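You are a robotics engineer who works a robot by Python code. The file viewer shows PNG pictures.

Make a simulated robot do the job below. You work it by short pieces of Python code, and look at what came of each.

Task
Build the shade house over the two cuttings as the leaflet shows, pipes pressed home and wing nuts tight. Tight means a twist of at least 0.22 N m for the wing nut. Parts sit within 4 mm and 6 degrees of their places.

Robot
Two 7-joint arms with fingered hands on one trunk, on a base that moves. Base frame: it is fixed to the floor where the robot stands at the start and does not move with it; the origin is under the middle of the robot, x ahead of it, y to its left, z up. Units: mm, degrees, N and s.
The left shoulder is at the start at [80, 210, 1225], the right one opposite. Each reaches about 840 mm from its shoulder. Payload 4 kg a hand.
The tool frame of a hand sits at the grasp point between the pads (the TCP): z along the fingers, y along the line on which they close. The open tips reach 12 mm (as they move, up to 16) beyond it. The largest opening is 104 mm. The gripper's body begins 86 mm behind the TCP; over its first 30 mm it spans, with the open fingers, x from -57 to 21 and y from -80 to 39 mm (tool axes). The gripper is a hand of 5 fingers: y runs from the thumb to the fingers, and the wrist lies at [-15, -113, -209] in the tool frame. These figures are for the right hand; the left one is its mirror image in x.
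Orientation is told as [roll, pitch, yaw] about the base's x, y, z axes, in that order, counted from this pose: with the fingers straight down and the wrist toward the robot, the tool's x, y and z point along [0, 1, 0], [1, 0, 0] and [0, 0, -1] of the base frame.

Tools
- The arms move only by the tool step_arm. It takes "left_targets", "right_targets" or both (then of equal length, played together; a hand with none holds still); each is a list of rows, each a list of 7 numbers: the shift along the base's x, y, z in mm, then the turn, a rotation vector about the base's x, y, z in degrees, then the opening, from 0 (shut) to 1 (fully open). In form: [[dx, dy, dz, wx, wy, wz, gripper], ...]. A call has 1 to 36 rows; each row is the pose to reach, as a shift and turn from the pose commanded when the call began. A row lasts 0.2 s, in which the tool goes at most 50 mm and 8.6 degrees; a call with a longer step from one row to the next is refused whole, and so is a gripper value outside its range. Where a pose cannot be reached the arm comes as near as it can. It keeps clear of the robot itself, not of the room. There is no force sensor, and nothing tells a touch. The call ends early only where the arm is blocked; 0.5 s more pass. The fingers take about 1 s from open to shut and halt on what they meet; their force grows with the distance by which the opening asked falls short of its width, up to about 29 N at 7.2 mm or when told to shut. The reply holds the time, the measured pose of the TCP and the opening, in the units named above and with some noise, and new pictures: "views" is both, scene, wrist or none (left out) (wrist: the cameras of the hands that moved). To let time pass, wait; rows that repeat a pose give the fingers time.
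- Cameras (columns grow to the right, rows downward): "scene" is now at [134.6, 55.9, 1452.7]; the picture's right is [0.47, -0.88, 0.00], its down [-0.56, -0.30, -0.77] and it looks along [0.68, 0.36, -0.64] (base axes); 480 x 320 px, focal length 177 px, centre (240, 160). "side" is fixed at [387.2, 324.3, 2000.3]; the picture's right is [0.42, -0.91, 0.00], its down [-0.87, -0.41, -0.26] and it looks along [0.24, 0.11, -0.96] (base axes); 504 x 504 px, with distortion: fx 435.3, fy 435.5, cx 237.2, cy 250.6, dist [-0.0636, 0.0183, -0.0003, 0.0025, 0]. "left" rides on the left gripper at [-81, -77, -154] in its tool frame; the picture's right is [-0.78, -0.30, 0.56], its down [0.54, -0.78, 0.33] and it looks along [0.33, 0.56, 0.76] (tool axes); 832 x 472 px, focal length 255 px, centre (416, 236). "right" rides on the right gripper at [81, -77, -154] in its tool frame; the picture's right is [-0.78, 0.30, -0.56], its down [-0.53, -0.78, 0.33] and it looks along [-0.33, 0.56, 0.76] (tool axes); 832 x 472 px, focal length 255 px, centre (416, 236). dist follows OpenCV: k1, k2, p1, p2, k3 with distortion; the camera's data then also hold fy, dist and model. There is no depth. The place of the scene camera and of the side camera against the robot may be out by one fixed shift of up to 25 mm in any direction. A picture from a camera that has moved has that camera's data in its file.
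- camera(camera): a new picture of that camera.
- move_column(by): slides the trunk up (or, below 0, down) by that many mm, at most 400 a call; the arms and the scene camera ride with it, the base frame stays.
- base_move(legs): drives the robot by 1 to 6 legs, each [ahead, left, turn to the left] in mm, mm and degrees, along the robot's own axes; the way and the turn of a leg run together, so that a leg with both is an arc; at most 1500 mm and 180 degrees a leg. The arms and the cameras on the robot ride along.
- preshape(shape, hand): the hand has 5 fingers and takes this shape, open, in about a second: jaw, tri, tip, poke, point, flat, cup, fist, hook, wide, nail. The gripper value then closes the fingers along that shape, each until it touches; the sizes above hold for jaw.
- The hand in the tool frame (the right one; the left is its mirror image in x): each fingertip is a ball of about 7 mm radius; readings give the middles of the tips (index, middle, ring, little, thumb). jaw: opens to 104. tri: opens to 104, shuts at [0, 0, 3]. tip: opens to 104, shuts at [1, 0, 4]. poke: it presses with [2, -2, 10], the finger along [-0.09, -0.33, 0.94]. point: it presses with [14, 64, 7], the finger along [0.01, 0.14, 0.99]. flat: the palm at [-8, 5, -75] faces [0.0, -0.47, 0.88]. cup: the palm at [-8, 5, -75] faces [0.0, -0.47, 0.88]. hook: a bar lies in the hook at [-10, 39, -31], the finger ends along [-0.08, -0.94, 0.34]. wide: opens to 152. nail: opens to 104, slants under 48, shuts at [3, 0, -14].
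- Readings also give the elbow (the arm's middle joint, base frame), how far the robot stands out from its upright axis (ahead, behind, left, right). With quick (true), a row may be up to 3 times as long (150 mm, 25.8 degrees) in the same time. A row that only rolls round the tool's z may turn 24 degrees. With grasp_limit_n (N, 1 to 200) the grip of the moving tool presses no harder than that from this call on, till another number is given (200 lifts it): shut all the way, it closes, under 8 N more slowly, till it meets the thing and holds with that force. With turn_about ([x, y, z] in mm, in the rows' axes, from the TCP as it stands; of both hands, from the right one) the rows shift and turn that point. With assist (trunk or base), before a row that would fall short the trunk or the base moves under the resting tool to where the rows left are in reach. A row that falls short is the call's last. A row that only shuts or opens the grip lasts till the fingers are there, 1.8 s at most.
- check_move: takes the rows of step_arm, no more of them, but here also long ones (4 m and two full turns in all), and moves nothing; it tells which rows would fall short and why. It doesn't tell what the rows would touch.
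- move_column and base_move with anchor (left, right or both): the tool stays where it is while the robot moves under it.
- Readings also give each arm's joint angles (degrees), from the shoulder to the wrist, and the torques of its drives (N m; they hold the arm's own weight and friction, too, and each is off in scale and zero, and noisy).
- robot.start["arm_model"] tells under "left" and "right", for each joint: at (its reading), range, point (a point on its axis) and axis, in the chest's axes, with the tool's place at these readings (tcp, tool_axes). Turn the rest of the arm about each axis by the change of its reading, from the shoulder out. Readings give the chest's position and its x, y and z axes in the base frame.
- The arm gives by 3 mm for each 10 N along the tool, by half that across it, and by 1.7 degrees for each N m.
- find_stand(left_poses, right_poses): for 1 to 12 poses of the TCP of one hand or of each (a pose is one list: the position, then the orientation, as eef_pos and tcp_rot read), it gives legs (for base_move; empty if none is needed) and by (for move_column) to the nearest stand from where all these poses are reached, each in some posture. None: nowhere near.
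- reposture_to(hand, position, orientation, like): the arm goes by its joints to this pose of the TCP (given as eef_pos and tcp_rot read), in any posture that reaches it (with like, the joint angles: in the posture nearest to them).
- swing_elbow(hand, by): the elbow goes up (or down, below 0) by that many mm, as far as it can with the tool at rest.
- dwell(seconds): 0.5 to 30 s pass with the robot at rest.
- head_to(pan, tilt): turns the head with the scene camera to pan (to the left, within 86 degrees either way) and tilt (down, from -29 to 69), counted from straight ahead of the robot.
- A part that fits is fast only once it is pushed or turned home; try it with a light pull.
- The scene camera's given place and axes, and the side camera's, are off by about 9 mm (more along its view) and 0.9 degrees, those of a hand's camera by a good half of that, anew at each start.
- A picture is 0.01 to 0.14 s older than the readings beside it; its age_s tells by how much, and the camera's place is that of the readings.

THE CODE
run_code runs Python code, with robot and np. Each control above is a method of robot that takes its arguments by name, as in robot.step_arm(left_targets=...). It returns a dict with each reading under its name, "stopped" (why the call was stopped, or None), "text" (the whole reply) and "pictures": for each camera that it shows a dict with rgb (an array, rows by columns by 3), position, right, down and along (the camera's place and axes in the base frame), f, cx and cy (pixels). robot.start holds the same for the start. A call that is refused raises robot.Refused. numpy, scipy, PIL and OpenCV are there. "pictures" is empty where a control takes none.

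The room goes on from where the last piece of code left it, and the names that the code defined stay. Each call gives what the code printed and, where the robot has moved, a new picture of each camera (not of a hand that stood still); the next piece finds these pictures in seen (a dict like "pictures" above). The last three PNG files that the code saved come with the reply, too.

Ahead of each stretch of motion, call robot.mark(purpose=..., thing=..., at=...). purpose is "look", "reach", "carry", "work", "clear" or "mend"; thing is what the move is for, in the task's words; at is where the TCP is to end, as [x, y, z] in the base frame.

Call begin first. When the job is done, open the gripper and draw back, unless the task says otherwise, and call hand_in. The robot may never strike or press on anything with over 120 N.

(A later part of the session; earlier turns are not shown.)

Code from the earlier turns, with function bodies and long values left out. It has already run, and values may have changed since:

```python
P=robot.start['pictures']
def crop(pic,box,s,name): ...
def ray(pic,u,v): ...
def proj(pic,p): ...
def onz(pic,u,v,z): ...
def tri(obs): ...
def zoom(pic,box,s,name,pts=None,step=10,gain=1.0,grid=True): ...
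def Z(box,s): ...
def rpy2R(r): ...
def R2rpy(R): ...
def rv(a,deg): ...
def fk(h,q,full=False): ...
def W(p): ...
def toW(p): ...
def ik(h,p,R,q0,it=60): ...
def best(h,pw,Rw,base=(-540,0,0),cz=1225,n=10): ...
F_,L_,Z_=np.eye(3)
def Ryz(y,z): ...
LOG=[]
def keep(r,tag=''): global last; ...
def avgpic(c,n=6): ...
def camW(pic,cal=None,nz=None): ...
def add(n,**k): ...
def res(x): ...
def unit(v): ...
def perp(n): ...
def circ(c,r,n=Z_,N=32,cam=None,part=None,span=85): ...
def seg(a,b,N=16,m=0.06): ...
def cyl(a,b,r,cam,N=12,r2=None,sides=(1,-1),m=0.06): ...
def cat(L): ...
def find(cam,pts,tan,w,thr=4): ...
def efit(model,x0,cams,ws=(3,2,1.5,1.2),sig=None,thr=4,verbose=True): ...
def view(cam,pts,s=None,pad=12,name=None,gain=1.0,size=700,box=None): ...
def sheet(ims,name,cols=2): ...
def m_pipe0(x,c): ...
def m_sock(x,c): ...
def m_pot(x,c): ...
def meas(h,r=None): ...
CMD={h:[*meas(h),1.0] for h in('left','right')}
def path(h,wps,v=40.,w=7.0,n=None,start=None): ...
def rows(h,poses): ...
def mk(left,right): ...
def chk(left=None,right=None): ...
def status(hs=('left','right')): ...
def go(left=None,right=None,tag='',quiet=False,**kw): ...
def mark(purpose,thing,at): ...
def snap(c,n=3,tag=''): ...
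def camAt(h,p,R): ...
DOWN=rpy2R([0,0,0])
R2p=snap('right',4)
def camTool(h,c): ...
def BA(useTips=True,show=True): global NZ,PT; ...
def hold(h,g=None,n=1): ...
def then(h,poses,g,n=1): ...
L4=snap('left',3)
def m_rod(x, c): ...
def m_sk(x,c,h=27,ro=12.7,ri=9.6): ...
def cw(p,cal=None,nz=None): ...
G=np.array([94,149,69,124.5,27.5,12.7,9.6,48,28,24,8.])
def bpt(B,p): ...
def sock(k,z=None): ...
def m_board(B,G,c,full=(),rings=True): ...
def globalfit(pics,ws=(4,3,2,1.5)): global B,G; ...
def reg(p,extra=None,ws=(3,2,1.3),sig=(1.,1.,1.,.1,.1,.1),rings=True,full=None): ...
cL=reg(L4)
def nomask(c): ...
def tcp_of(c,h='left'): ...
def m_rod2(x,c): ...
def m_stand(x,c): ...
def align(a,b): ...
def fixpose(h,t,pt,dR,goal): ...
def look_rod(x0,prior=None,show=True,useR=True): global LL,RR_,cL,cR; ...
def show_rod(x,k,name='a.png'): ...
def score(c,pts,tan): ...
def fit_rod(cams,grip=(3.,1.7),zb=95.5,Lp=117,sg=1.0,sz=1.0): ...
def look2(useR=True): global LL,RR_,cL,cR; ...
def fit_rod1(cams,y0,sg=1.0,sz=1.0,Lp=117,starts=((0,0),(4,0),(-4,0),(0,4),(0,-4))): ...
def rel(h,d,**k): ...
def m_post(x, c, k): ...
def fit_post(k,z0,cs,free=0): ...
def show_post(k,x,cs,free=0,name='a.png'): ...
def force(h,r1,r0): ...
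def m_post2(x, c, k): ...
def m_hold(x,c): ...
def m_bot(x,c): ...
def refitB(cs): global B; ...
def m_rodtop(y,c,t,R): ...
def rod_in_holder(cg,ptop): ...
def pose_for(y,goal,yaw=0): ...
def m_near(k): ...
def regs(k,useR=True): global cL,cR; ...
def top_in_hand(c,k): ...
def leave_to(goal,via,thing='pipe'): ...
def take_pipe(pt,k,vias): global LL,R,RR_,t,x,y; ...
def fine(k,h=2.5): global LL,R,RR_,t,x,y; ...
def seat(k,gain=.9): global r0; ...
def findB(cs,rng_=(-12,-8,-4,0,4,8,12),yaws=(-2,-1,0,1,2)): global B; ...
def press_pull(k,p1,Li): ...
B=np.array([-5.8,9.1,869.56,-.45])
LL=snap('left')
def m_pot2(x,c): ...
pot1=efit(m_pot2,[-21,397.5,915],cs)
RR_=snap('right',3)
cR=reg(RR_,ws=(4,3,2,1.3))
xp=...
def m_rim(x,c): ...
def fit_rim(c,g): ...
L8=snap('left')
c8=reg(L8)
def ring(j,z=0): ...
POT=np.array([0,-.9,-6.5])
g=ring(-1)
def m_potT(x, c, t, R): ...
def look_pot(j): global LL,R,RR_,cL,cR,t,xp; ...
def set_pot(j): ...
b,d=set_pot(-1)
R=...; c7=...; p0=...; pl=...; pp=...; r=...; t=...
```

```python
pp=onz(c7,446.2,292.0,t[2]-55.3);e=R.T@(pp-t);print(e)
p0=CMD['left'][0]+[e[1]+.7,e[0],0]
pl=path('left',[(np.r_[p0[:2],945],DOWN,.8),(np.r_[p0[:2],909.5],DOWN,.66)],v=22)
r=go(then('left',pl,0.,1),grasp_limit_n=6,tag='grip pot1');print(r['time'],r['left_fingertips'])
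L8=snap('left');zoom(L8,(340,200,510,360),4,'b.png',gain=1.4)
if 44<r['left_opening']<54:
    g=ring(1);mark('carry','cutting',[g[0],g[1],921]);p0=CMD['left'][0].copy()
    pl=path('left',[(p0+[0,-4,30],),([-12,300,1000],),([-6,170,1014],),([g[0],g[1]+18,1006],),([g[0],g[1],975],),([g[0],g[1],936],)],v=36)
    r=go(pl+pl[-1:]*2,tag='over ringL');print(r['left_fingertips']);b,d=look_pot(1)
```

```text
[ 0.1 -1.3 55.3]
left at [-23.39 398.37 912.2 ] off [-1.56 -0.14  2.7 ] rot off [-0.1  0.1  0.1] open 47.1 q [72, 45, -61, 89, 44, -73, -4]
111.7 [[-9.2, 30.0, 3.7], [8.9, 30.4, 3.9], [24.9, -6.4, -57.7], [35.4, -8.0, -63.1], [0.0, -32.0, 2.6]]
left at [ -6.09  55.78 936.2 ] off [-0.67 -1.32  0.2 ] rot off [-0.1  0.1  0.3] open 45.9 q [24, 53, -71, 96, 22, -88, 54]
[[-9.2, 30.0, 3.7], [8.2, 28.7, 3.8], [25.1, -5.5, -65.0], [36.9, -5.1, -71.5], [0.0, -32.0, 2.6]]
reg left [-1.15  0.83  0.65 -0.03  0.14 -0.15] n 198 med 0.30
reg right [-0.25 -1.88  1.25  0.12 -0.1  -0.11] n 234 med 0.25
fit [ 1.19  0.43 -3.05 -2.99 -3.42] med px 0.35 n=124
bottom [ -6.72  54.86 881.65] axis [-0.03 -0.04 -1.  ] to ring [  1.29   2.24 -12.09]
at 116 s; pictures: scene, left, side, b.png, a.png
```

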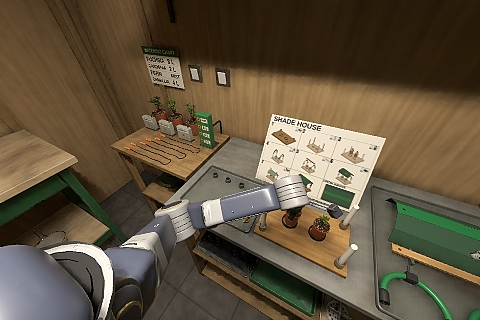

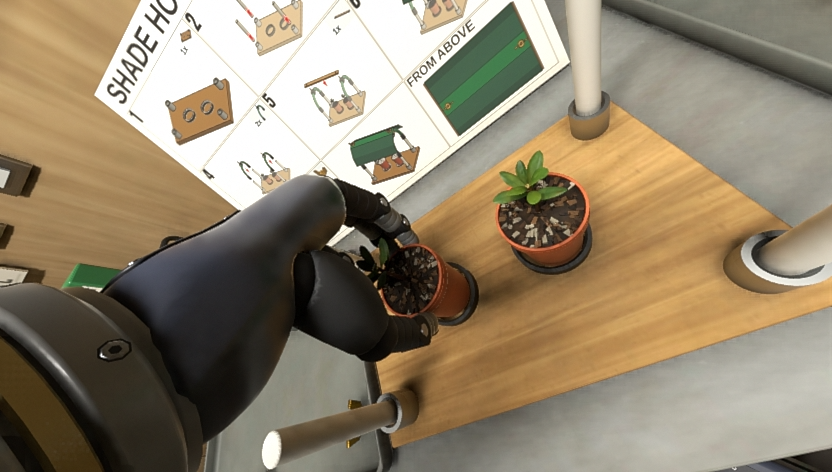

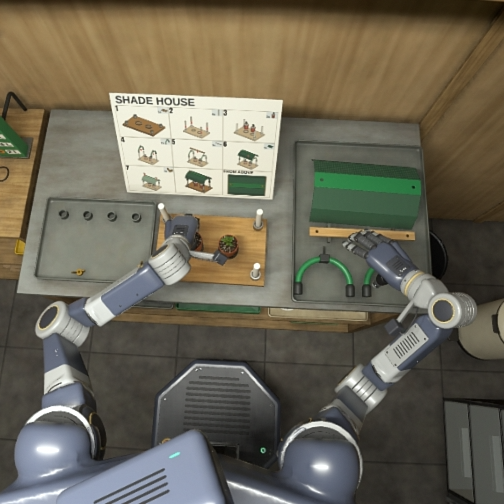

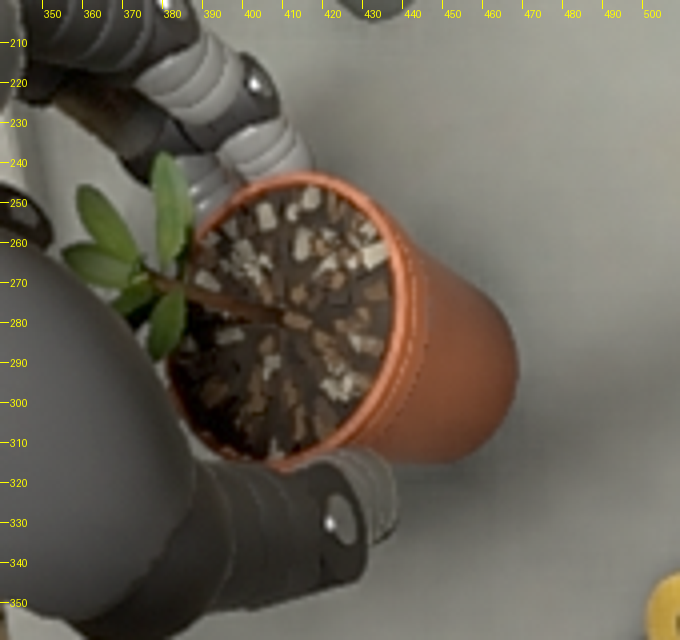

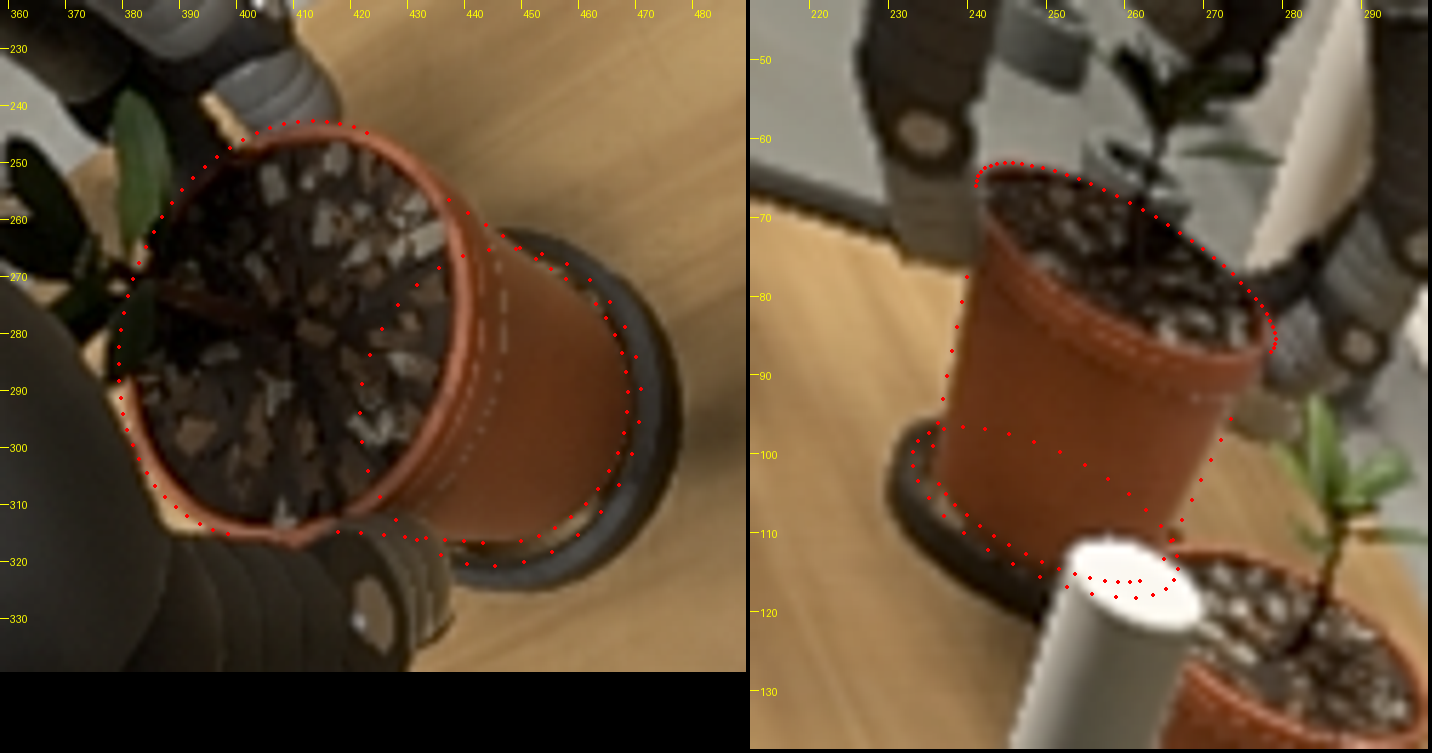

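```python
e=ring(1)-b;p0=CMD['left'][0]+[e[0]*.9,e[1]*.8,0]
pl=[(p0,DOWN,0.)];pl+=path('left',[(p0+[0,0,e[2]-1.0],)],v=5,start=pl[0]);go(pl,tag='pot down')
b,d=look_pot(1)
# close views of the arches, ridge and roof taken on the way so far
A1=[p for p in LOG if p['cam']=='left' and p['tag']=='' and 40<p['rd']['time']<41][-1]
zoom(A1,(410,0,832,330),3.6,'b.png',gain=1.5,step=20);zoom(L4,(480,0,832,472),3,'c.png',gain=1.5,step=20)
```

```text
left at [ -4.44  57.7  924.7 ] off [-0.18 -1.2   1.79] rot off [-0.2  0.1  0.3] open 45.9 q [25, 52, -72, 95, 21, -86, 54]
reg left [-1.76  0.59  0.23  0.05  0.16 -0.36] n 200 med 0.34
reg right [-0.05 -2.17  1.31  0.1  -0.12 -0.14] n 231 med 0.25
fit [ 1.02 -0.38 -3.79 -3.68 -1.28] med px 0.33 n=125
bottom [ -4.86  56.71 870.38] axis [-0.01 -0.05 -1.  ] to ring [-0.56  0.39 -0.82]
at 117 s; pictures: scene, left, side, a.png, b.png, c.png
```

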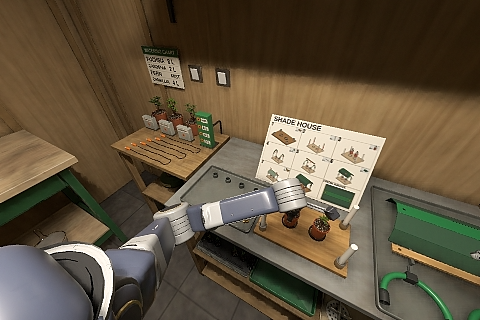

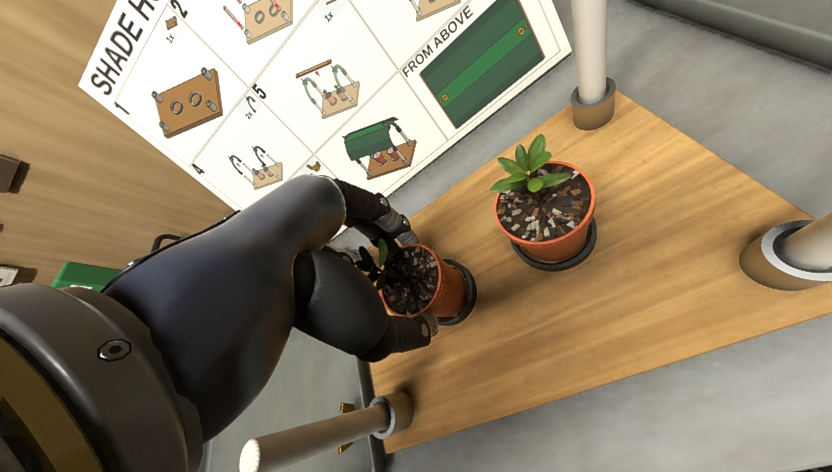

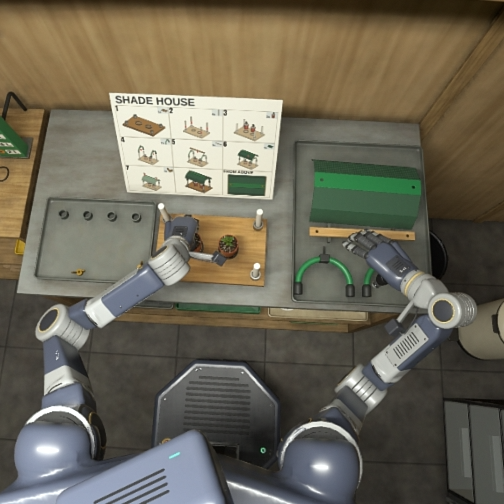

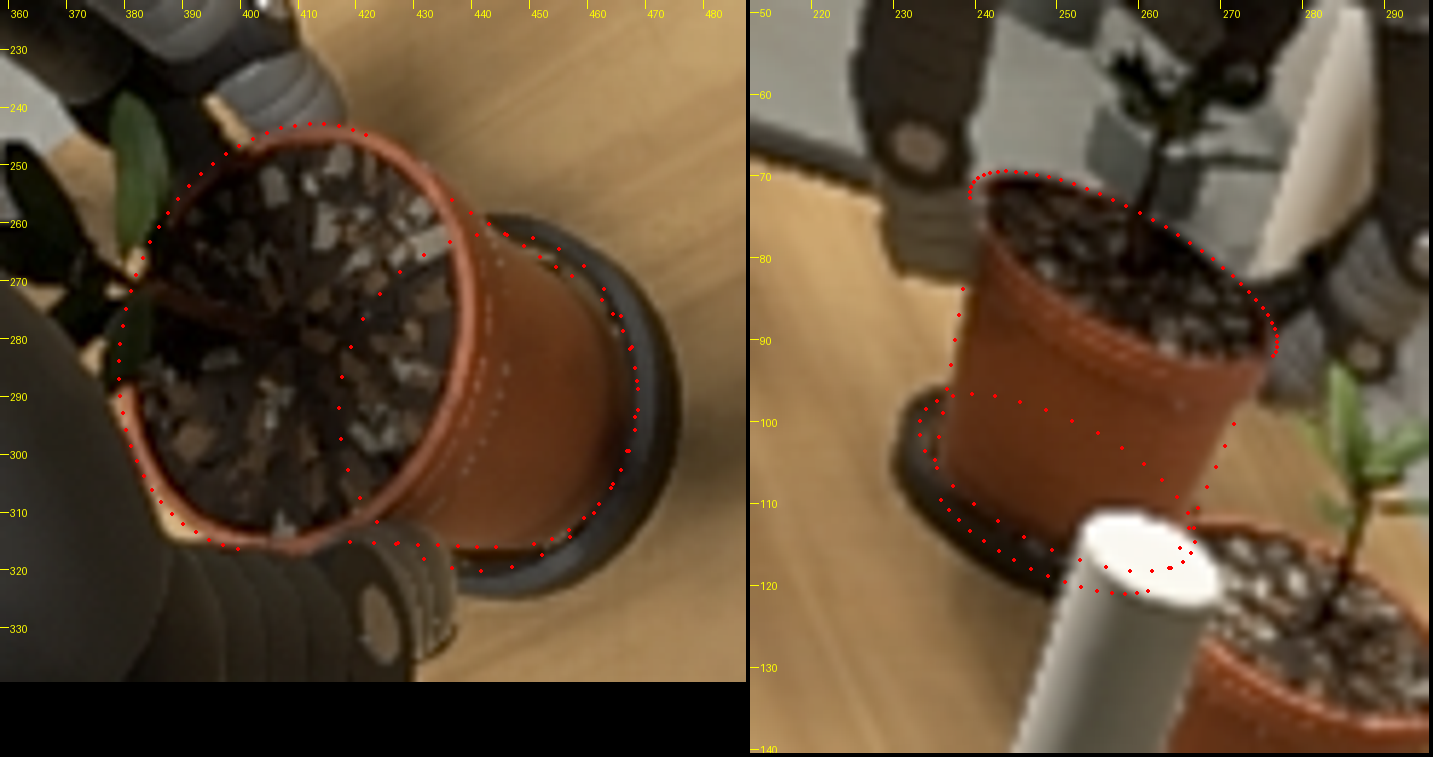

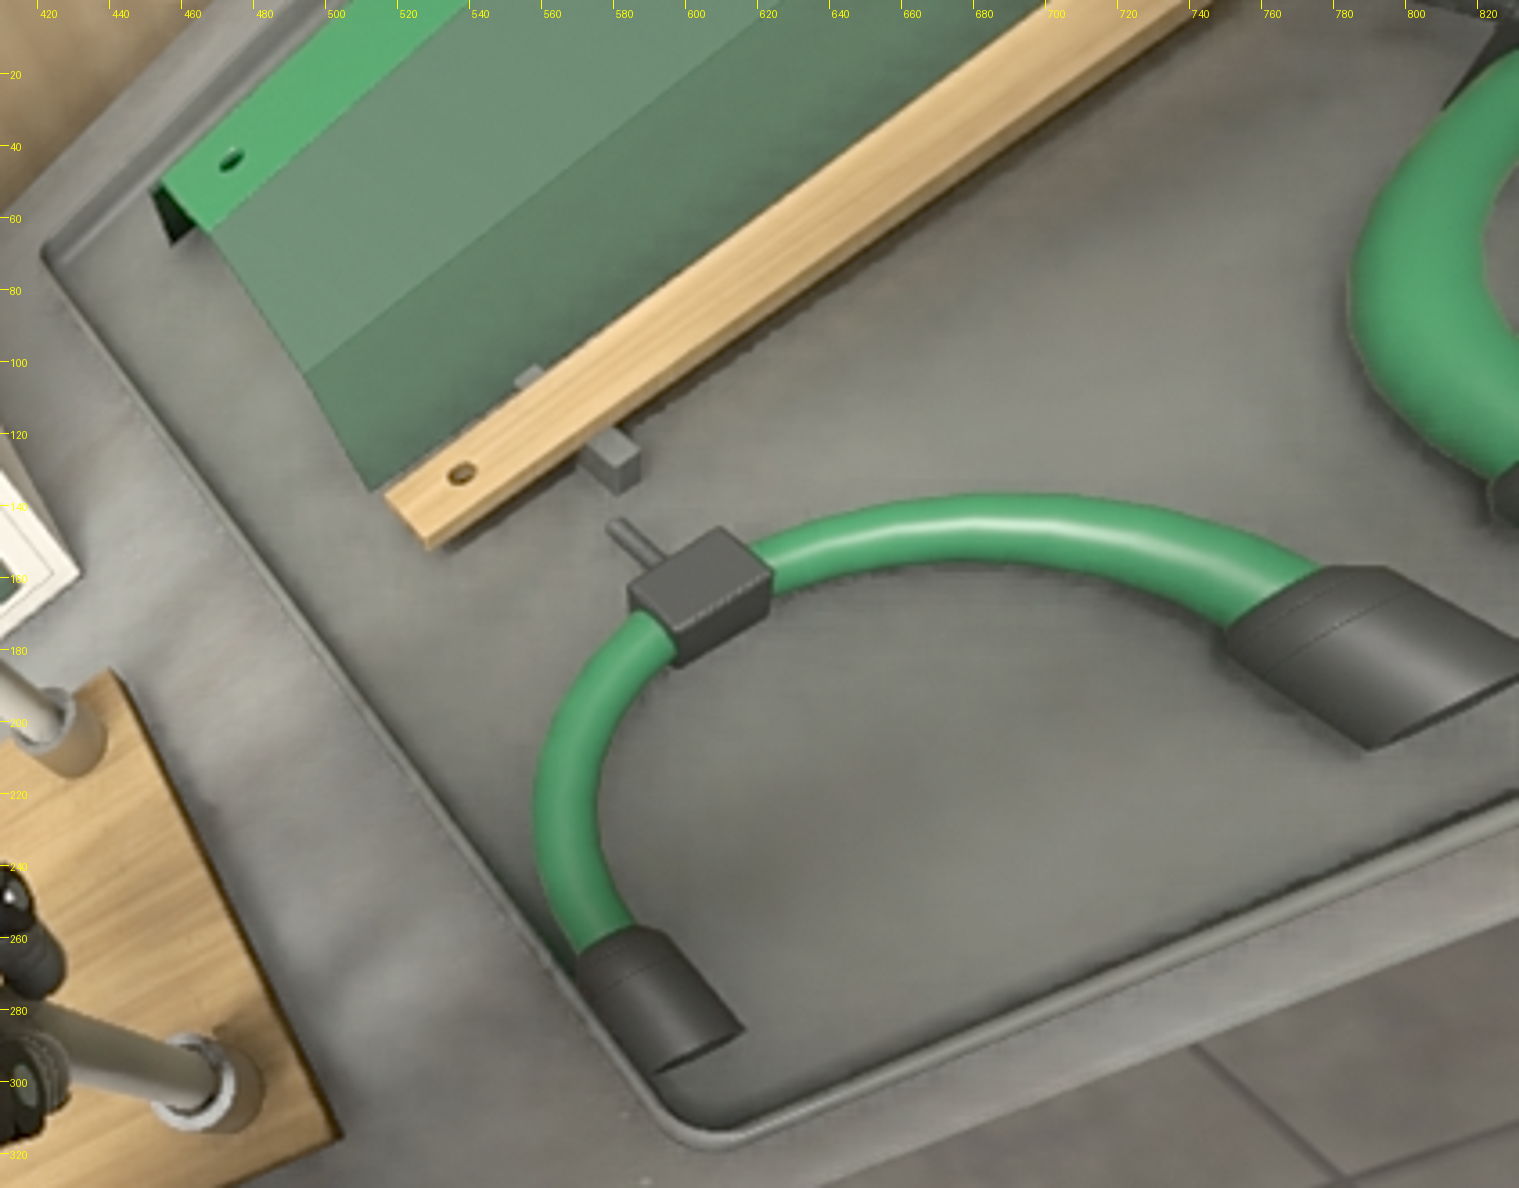

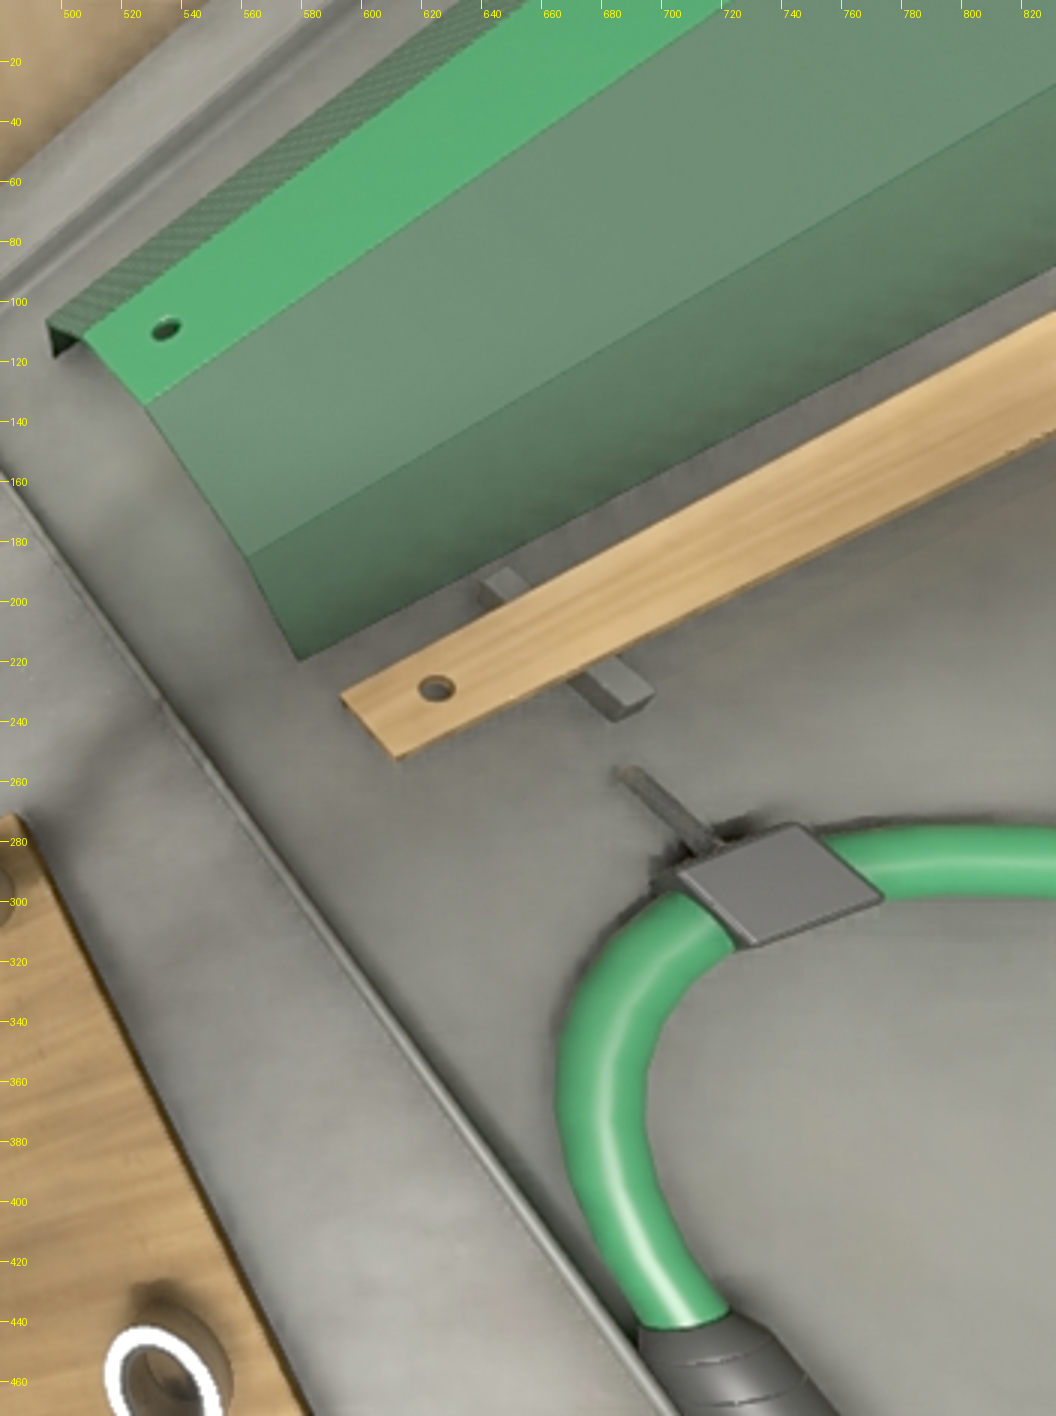

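```python
def tube(o,Rm,rad,r,c,a0,a1,N=20):
    a,u=Rm[:,0],Rm[:,2];t=np.radians(np.linspace(a0,a1,N));C=o+rad*(np.outer(np.sin(t),a)+np.outer(np.cos(t),u));T=np.outer(np.cos(t),a)-np.outer(np.sin(t),u)
    V=c['position']-C;V-=T*(V*T).sum(1)[:,None];D=np.linalg.norm(V,axis=1)[:,None];e=V/D;f=np.cross(T,e);k=r/D
    return cat([(C+r*(k*e+s*np.sqrt(1-k*k)*f),T) for s in(1,-1)])
def boxsil(o,Rm,lo,hi,c,N=6,inner=False):
    q=Rm.T@(c['position']-o);E=[];lo=np.array(lo,float);hi=np.array(hi,float)
    vis=lambda ax,s:(q[ax]>hi[ax]) if s else (q[ax]<lo[ax])
    for ax in range(3):
        i,j=[k for k in range(3) if k!=ax]
        for si in(0,1):
            for sj in(0,1):
                p=np.zeros(3);p[i]=(lo,hi)[si][i];p[j]=(lo,hi)[sj][j];p0=p.copy();p1=p.copy();p0[ax]=lo[ax];p1[ax]=hi[ax]
                n=int(vis(i,si))+int(vis(j,sj))
                E.append((n==1 or (inner and n==2),seg(o+Rm@p0,o+Rm@p1,N,.12)))
    return E
# arch: columns of Rm are span, normal, up. AG: radius, tube r, sleeve r, sleeve top, mouth, block half span, half thickness, block low, block high, stud r, stud tip
AG=np.array([70,8,13,0,-32,14,11,59,81,3,106.])
def m_arch(o,Rm,c,g=None,parts='tsbm',sel=None):
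    g=AG if g is None else g;rad,r,rs,s1,s0,ba,bn,b0,b1,sr,t1=g;a,n,u=Rm.T;E=[]
    if 't' in parts: E+=[tube(o,Rm,rad,r,c,20,82),tube(o,Rm,rad,r,c,-82,-20)]
    up=(c['position']-o)@u
    if 's' in parts:
      for s in(1,-1):
        q=o+s*rad*a;E+=[cyl(q+(s1-3)*u,q+s0*u,rs,c,N=8),circ(q+s0*u,rs,u,N=12,cam=c,part='near',span=75)]
    if 'b' in parts:
        bx=boxsil(o,Rm,[-ba,-bn,b0],[ba,bn,b1],c)
        key=id(c['rgb'])
        if sel is not None and key not in sel: sel[key]=[v for v,_ in bx]
        E+=[e for (v,e),k in zip(bx,sel[key] if sel is not None else [v for v,_ in bx]) if k]
    if 'm' in parts: E+=[cyl(o+(b1+6)*u,o+(t1-2)*u,sr,c,N=6)]
    return cat(E)
def lying(x):
    Rz=rv(Z_,x[3]);return np.array(x[:3]),Rz@np.c_[L_,Z_,F_]@np.eye(3)
Bold=np.array([0.3,2.55,869.56,-1.85])
csA=[cw(A1),cw(L4),cw(R2p),cw(P['right'])]
for c in csA[:2]: c.pop('mask',None)
print(onz(csA[0],604,161.5,880),onz(csA[0],580,145,870),onz(csA[0],604,291,875),onz(csA[0],810,195,875))
sel={};x=np.r_[-92,-297,869.5,0,AG]
f=lambda x,c:m_arch(*lying(x),c,x[4:],sel=sel)
x=efit(lambda y,c:m_arch(*lying(y),c,parts='t'),x[:4],csA,ws=(6,4,3,2));x=np.r_[x,AG]
x=efit(f,x,csA,ws=(4,3,2,1.5),sig=np.r_[5,5,5,5,.05,.5,1,3,5,3,3,3,3,.5,.1]);xa1=x[:4].copy();AGf=x[4:].copy()
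sheet([view(c,f(x,c)[0],size=800,gain=1.5) for c in csA],'a.png')
```

```text
[ -17.76 -299.72  880.  ] [  17.86 -299.79  870.  ] [-117.6  -231.42  875.  ] [-115.58 -366.69  875.  ]
fit [ -87.99 -299.62  872.23   -4.46] med px 0.52 n=256
fit [ -89.41 -300.17  870.93   -1.72   69.97    7.51   12.03    0.52  -32.63   14.63   10.84   60.28   80.84    0.58  106.  ] med px 0.43 n=579
at 117 s; pictures: a.png
```

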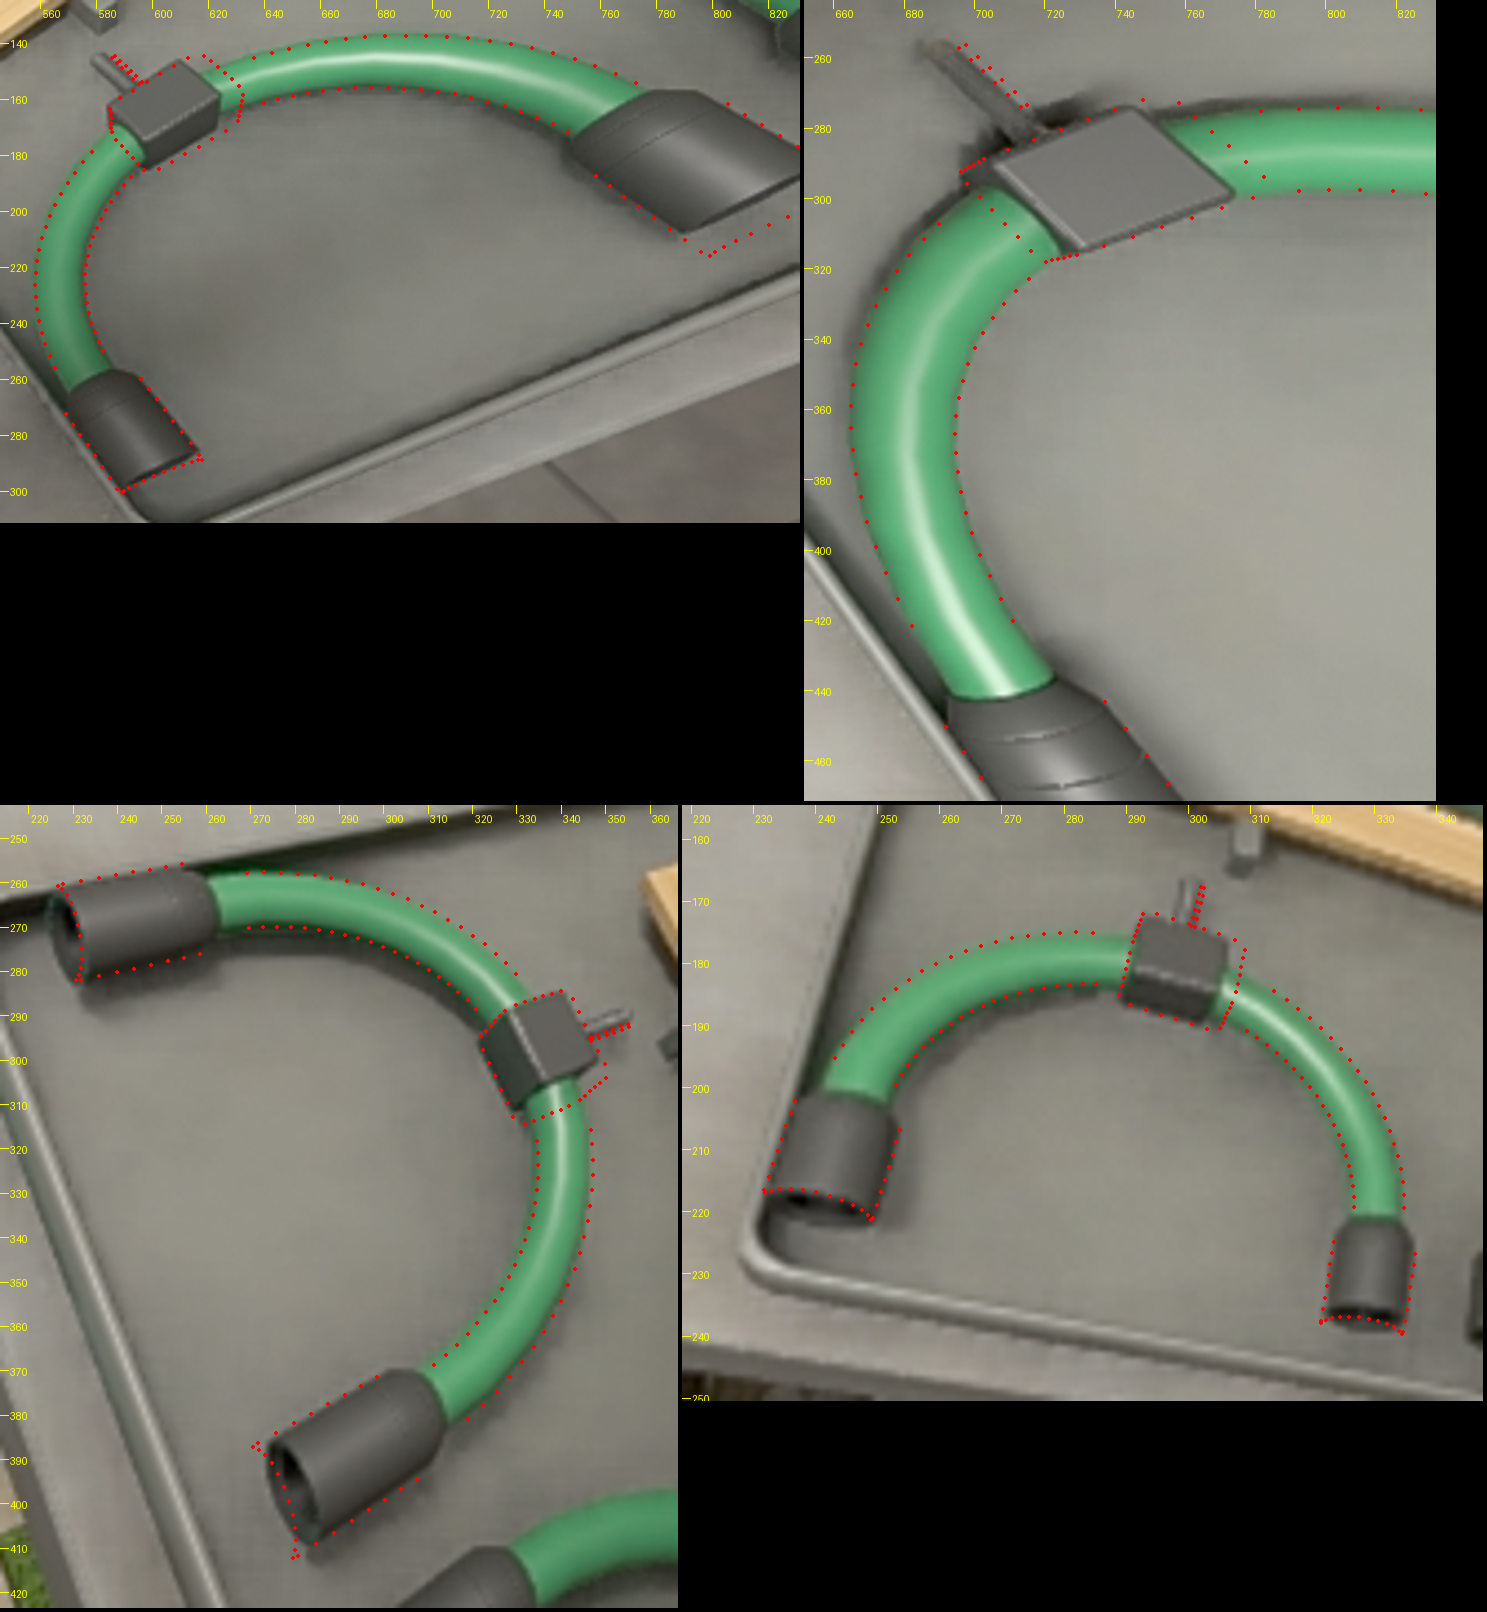

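```python
def efit2(model,x0,cams,ws=(3,2,1.5,1.2),sig=None,sc=1.0,verbose=True):
    """as efit, with a small shift of its own for each camera"""
    n=len(x0);idx={id(c):i for i,c in enumerate(cams)}
    def mod(x,c):
        d=x[n+3*idx[id(c)]:n+3*idx[id(c)]+3];c2=dict(c);c2['position']=c['position']-d
        p,t=model(x[:n],c2);return p+d,t
    x=efit(mod,np.r_[x0,np.zeros(3*len(cams))],cams,ws,np.r_[sig,np.full(3*len(cams),sc/4)],verbose=False)
    if verbose: print('fit',x[:n],'cam shifts',x[n:].reshape(-1,3).round(1).tolist())
    return x[:n],(lambda c:mod(x,c))
sel={};x=np.r_[-88.3,-299.2,870,0.3,70,7.6,12,0,-31,12.5,11,60,80,3,106]
x,mm=efit2(f,x,csA,ws=(3,2,1.5,1.2),sig=np.r_[5,5,5,5,.05,.5,1,3,5,3,3,3,3,.05,.1]);xa1=x[:4].copy();AGf=x[4:].copy()
o,Rm=lying(x);tips_=np.array([o+Rm[:,2]*u for u in(100,104,108,112)])
sheet([view(c,np.r_[mm(c)[0],tips_],size=800,gain=1.5) for c in csA],'a.png')
```

```text
fit [ -89.38 -299.86  870.79    0.22   70.01    7.22   12.34    0.03  -30.71   12.09   11.52   60.6    80.88    2.99  106.  ] cam shifts [[1.1, 0.4, 1.5], [-0.2, 0.1, -0.0], [0.1, -0.2, -0.3], [-0.0, -0.1, 0.2]]
at 117 s; pictures: a.png
```

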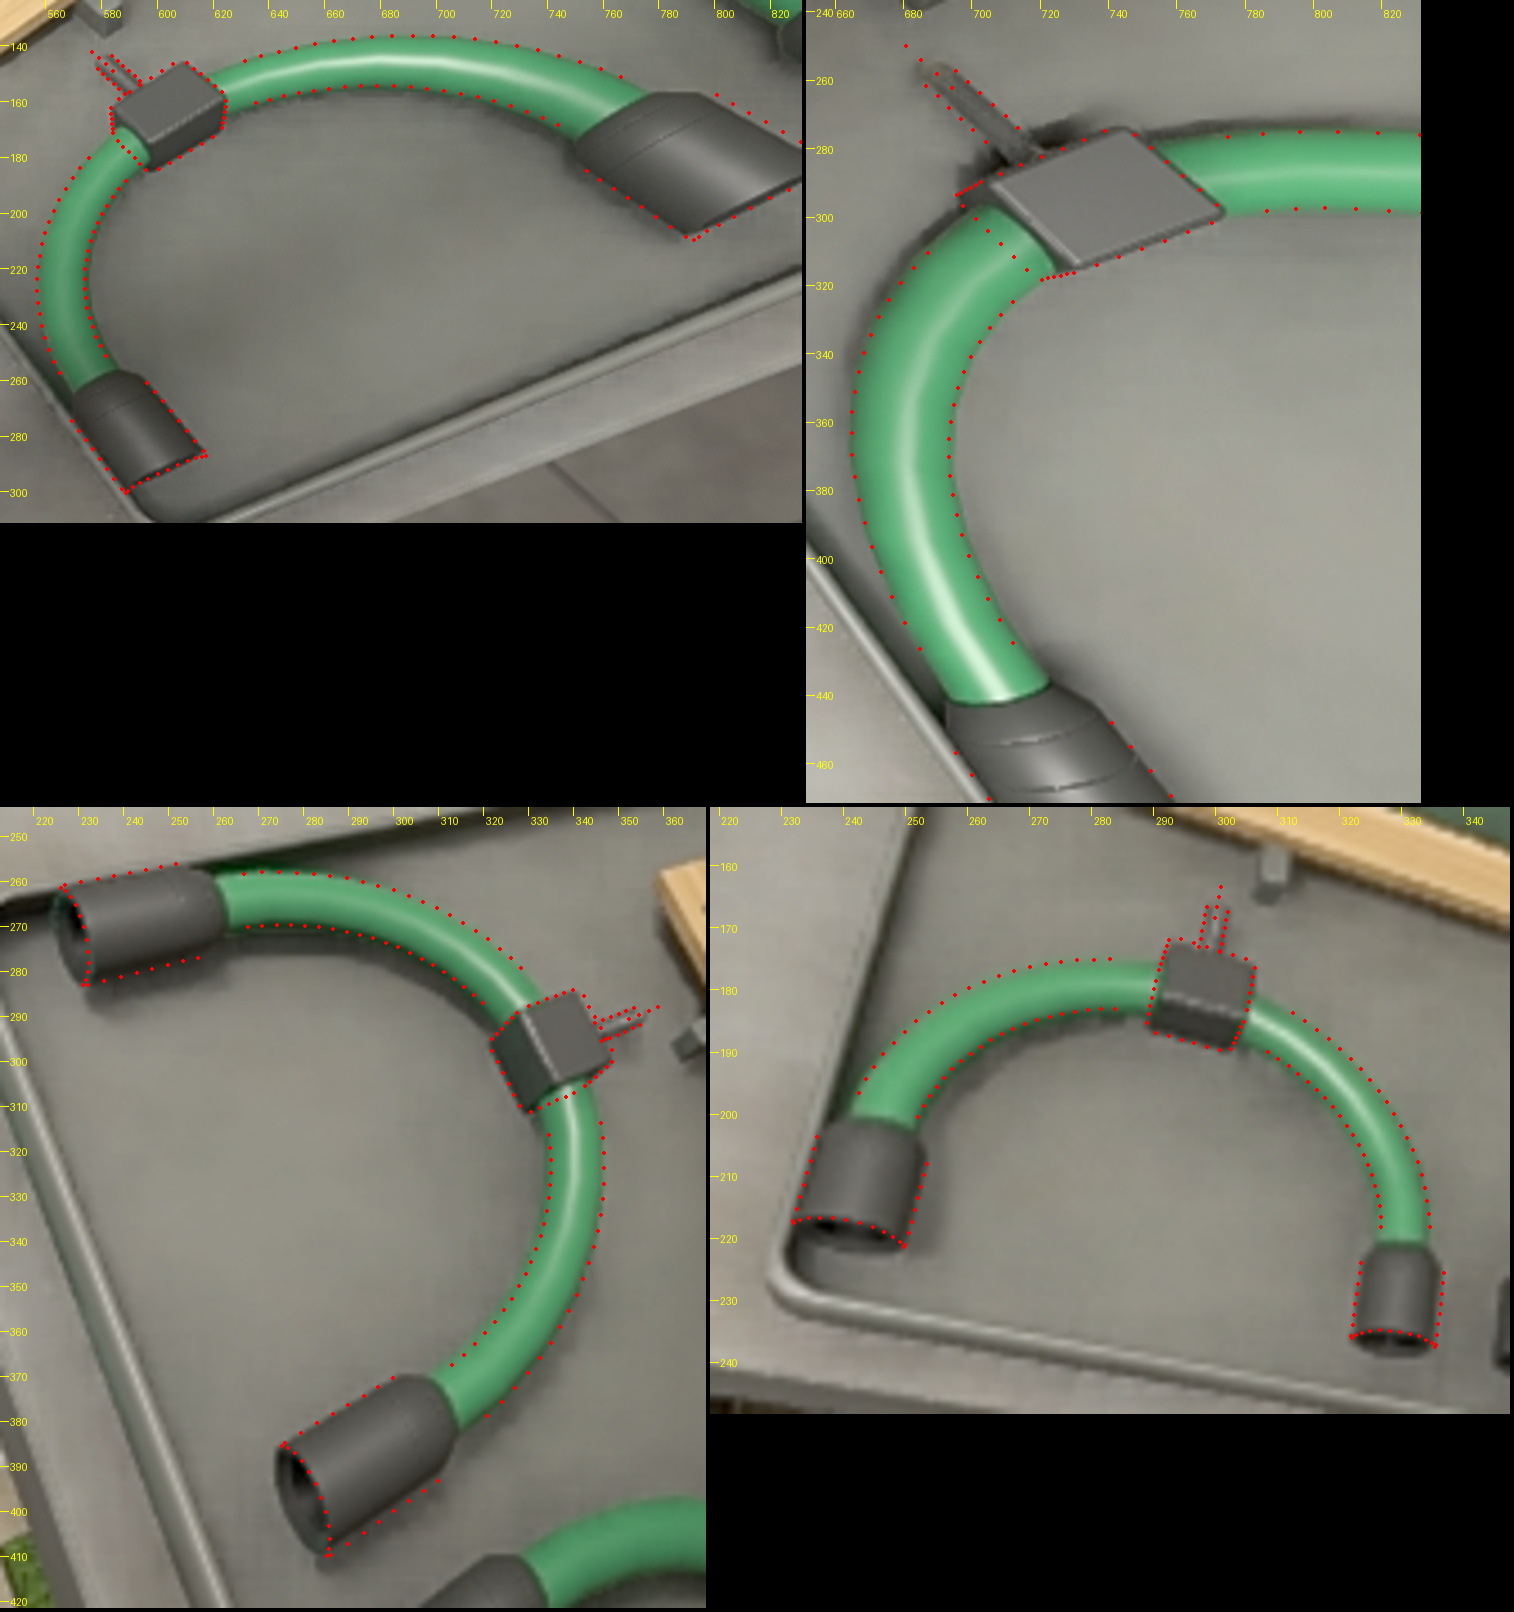

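```python
AG=np.array([70,7.3,12.3,0,-30.7,12.1,11.5,60.6,80.9,3,104.])
csB=[cw(R2p),cw(P['right']),cw(RR_)]
xa2=efit(lambda y,c:m_arch(*lying(y),c,parts='t'),[-89,-481,870.5,0],csB,ws=(5,3,2),sig=np.array([9,9,.2,1]))
sel={};xa2=efit(lambda y,c:m_arch(*lying(y),c,sel=sel),xa2,csB,ws=(3,2,1.3),sig=np.array([9,9,.3,5]))
sheet([view(c,m_arch(*lying(xa2),c)[0],size=500,gain=1.5) for c in csB],'a.png',cols=3)
def arch_grasp(phi,tilt=0):
    """tool pose in the arch's frame (span, normal, up): thumb outside, fingers inside, on the +span side"""
    ph=np.radians(phi);rad=np.array([np.sin(ph),0,np.cos(ph)]);tan=np.array([np.cos(ph),0,-np.sin(ph)])
    z=np.array([0,-1,0])*np.cos(np.radians(tilt))+tan*np.sin(np.radians(tilt))
    return 70*rad,Ryz(-rad,z)
def upright(j,z): return bpt(B,[0,j*G[3],z-B[2]]),rv(Z_,B[3])@np.c_[-F_,-L_,Z_]
print(np.linalg.det(lying(xa1)[1]),np.linalg.det(upright(1,0)[1]))
for cz in(1225,1300,1380):
  print('cz',cz)
  for phi in(35,45,55):
    gp,gR=arch_grasp(phi)
    for nm,(o,Rm) in(('pick1',lying(xa1)),('pick2',lying(xa2)),('putL',upright(1,1020)),('putR',upright(-1,1020))):
        print(phi,nm,best('right',o+Rm@gp,Rm@gR,base=(-537,-6,0),cz=cz,n=8))
  for j in(1,-1): print('press',best('left',upright(j,1090)[0],rpy2R([0,0,-90]),base=(-537,-6,0),cz=cz,n=8))
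```

```text
fit [ -83.54 -483.94  864.47    0.01] med px 0.39 n=173
fit [ -86.73 -483.04  869.92    0.07] med px 0.36 n=381
1.0 0.9999999999999999
cz 1225
35 pick1 (26, array([-25.,  86., 121.,  48.,  42.,  89., -47.]), array([-195.,  -75., 1214.]))
35 pick2 (27, array([  -3.,   77.,  100.,   38., -125.,  -88.,  115.]), array([-168., -181., 1163.]))
35 putL (43, array([  21.,   53.,  -67.,   96., -121.,   52.,  -49.]), array([-247., -320., 1038.]))
35 putR (40, array([ 67.,  59., -77., 100., -78.,  61., -88.]), array([-377., -460., 1067.]))
45 pick1 (21, array([-30.,  89., 126.,  55.,  34.,  80., -53.]), array([-207.,  -55., 1234.]))
45 pick2 (19, array([ -9.,  61.,  63.,  50., -88., -96.,  99.]), array([-207., -161., 1072.]))
45 putL (47, array([ 10.,  33., -45., 100.,  44., -59., 113.]), array([-312., -257.,  966.]))
45 putR (36, array([ 71.,  49., -75., 104.,  94., -60.,  83.]), array([-403., -435., 1024.]))
55 pick1 (30, array([ -42.,   75.,   99.,   63., -117.,  -85.,  108.]), array([-257.,   -8., 1153.]))
55 pick2 (21, array([-13.,  54.,  58.,  60., -80., -94.,  88.]), array([-234., -146., 1040.]))
55 putL (45, array([-14.,  20., -15., 102.,  36., -58.,  92.]), array([-374., -201.,  937.]))
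55 putR (32, array([  75.,   74., -103.,  106.,  131.,  -27.,   53.]), array([-405., -504., 1148.]))
press (19, array([ 34.,  80., -58.,  67., 100., -96., -55.]), array([-224.,  379., 1165.]))
press (27, array([ -4.,  79., -47.,  54.,  78., -88., -39.]), array([-167.,  197., 1157.]))
cz 1300
35 pick1 (28, array([-22.,  74., 118.,  36.,  49.,  87., -43.]), array([-195.,  -95., 1229.]))
35 pick2 (22, array([  3.,  70., 103.,  24.,  54.,  85., -56.]), array([-176., -215., 1200.]))
35 putL (56, array([ 14.,  32., -52.,  91.,  51., -55., 112.]), array([-318., -270., 1040.]))
35 putR (30, array([ 51.,  26., -43.,  95.,  74., -85.,  80.]), array([-394., -319., 1025.]))
45 pick1 (18, array([-31.,  58.,  75.,  45., -89., -97., 123.]), array([-253.,  -73., 1137.]))
45 pick2 (25, array([ -4.,  56.,  63.,  38., -85., -90., 109.]), array([-217., -181., 1126.]))
45 putL (53, array([ 11.,  23., -45.,  94.,  45., -50., 100.]), array([-358., -251., 1019.]))
45 putR (28, array([ 36.,  16., -20.,  98.,  67., -87.,  65.]), array([-411., -261., 1006.]))
55 pick1 (25, array([-34.,  78., 122.,  53.,  43.,  72., -58.]), array([-225.,  -38., 1247.]))
55 pick2 (40, array([ -14.,   70.,  106.,   50., -124.,  -67.,  101.]), array([-189., -131., 1202.]))
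55 putL (52, array([ 14.,  18., -49.,  95.,  43., -41.,  89.]), array([-386., -251., 1010.]))
55 putR (37, array([  56.,   13.,  -42.,   98., -107.,   78., -127.]), array([-442., -267., 1004.]))
press (36, array([ 40.,  88., -88.,  69., -59.,  74., 115.]), array([-243.,  410., 1291.]))
press (34, array([ -2.,  71., -52.,  56.,  77., -81., -43.]), array([-179.,  208., 1194.]))
cz 1380
35 pick1 (9, array([   1.,   63., -130.,   11.,  -70.,   91.,  -21.]), array([-186., -237., 1256.]))
35 pick2 None
35 putL (63, array([ -2.,  20., -28.,  82.,  49., -52.,  92.]), array([-375., -224., 1091.]))
35 putR (38, array([ 69.,  34., -78.,  86.,  88., -64.,  69.]), array([-420., -377., 1128.]))
45 pick1 (24, array([-20.,  64., 119.,  26.,  47.,  80., -41.]), array([-208., -108., 1258.]))
45 pick2 (13, array([ 20.,  53., -41.,  15.,   6., -89., 133.]), array([-246., -310., 1189.]))
45 putL (63, array([-36.,  13.,  14.,  84.,  45., -50.,  73.]), array([-421., -184., 1084.]))
45 putR (30, array([  77.,   29.,  -83.,   87.,  -91.,   60., -124.]), array([-446., -362., 1116.]))
55 pick1 (31, array([-31.,  53.,  84.,  37., -95., -84., 124.]), array([-265.,  -76., 1200.]))
55 pick2 (31, array([ -3.,  47.,  55.,  33., -77., -80., 110.]), array([-248., -190., 1168.]))
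55 putL (64, array([ 10.,  12., -43.,  83.,  55., -33.,  68.]), array([-415., -239., 1083.]))
55 putR (38, array([ 45.,   7., -28.,  86.,  72., -77.,  37.]), array([-453., -237., 1080.]))
press (25, array([-23.,  98., 121.,  67.,  98.,  90.,  47.]), array([-194.,   70., 1431.]))
press (36, array([ -6.,  59., -40.,  54.,  64., -79., -51.]), array([-209.,  188., 1215.]))
at 117 s; pictures: a.png
```

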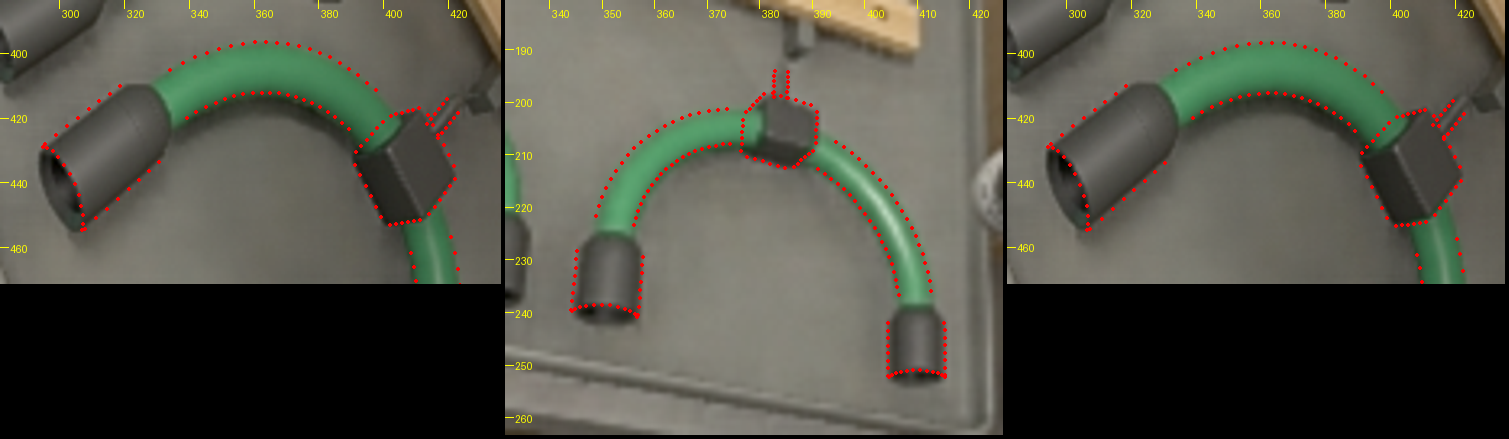

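```python
mark('clear','cutting',CMD['left'][0]+[0,0,75])
go(hold('left',.7),quiet=True,views='none')
z0={h:meas(h)[0].copy() for h in CMD}
r=keep(robot.move_column(by=75));print(r['chest position'],r['stopped'])
for h in CMD: CMD[h][0]=CMD[h][0]+[0,0,75]
status()
PHI=50;gp,gR=arch_grasp(PHI)
o,Rm=lying(xa1);Pg=o+Rm@gp+[0,0,2.8];Rg=Rm@gR;print(Pg,R2rpy(Rg))
pr=path('right',[([-55,-300,1040],rpy2R([0,-6,-45]),.7),(Pg+[0,0,95],rpy2R([0,0,-118]),.45),(Pg+[0,0,50],Rg,.38)],w=7.8)
pl=path('left',[([-6,70,1020],None,.7),([-20,200,1035],),([-70,300,1035],DOWN,.5)],v=30)
print(len(pr),len(pl));chk(pl,pr)
```

```text
[156.0, 306.5, 1300.7] None
left at [ -4.61  58.85 998.2 ] off [-0.36 -0.04  0.29] rot off [-0.2  0.2  0.2] open 72.9 q [25, 52, -72, 95, 21, -85, 54]
right at [ -71.48 -351.9  1123.4 ] off [-1.48 -1.9  -1.6 ] rot off [-0.06  0.08 -0.2 ] open 104.0 q [53, 40, -12, 97, 67, -106, -44]
[ -44.59 -246.06  873.59] [   0.      0.   -129.78]
24 11
every row is in reach
left fingertips at the last pose, as now bent (base frame): [[515.0, 777.0, 1032.0], [508.0, 793.0, 1032.0], [455.0, 789.0, 1091.0], [450.0, 799.0, 1098.0], [430.0, 751.0, 1033.0]]
right fingertips at the last pose, as now bent (base frame): [[689.0, 215.0, 920.0], [672.0, 219.0, 919.0], [656.0, 224.0, 923.0], [642.0, 230.0, 942.0], [718.0, 328.0, 921.0]]
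at 120 s; pictures: scene, right, left, side
```

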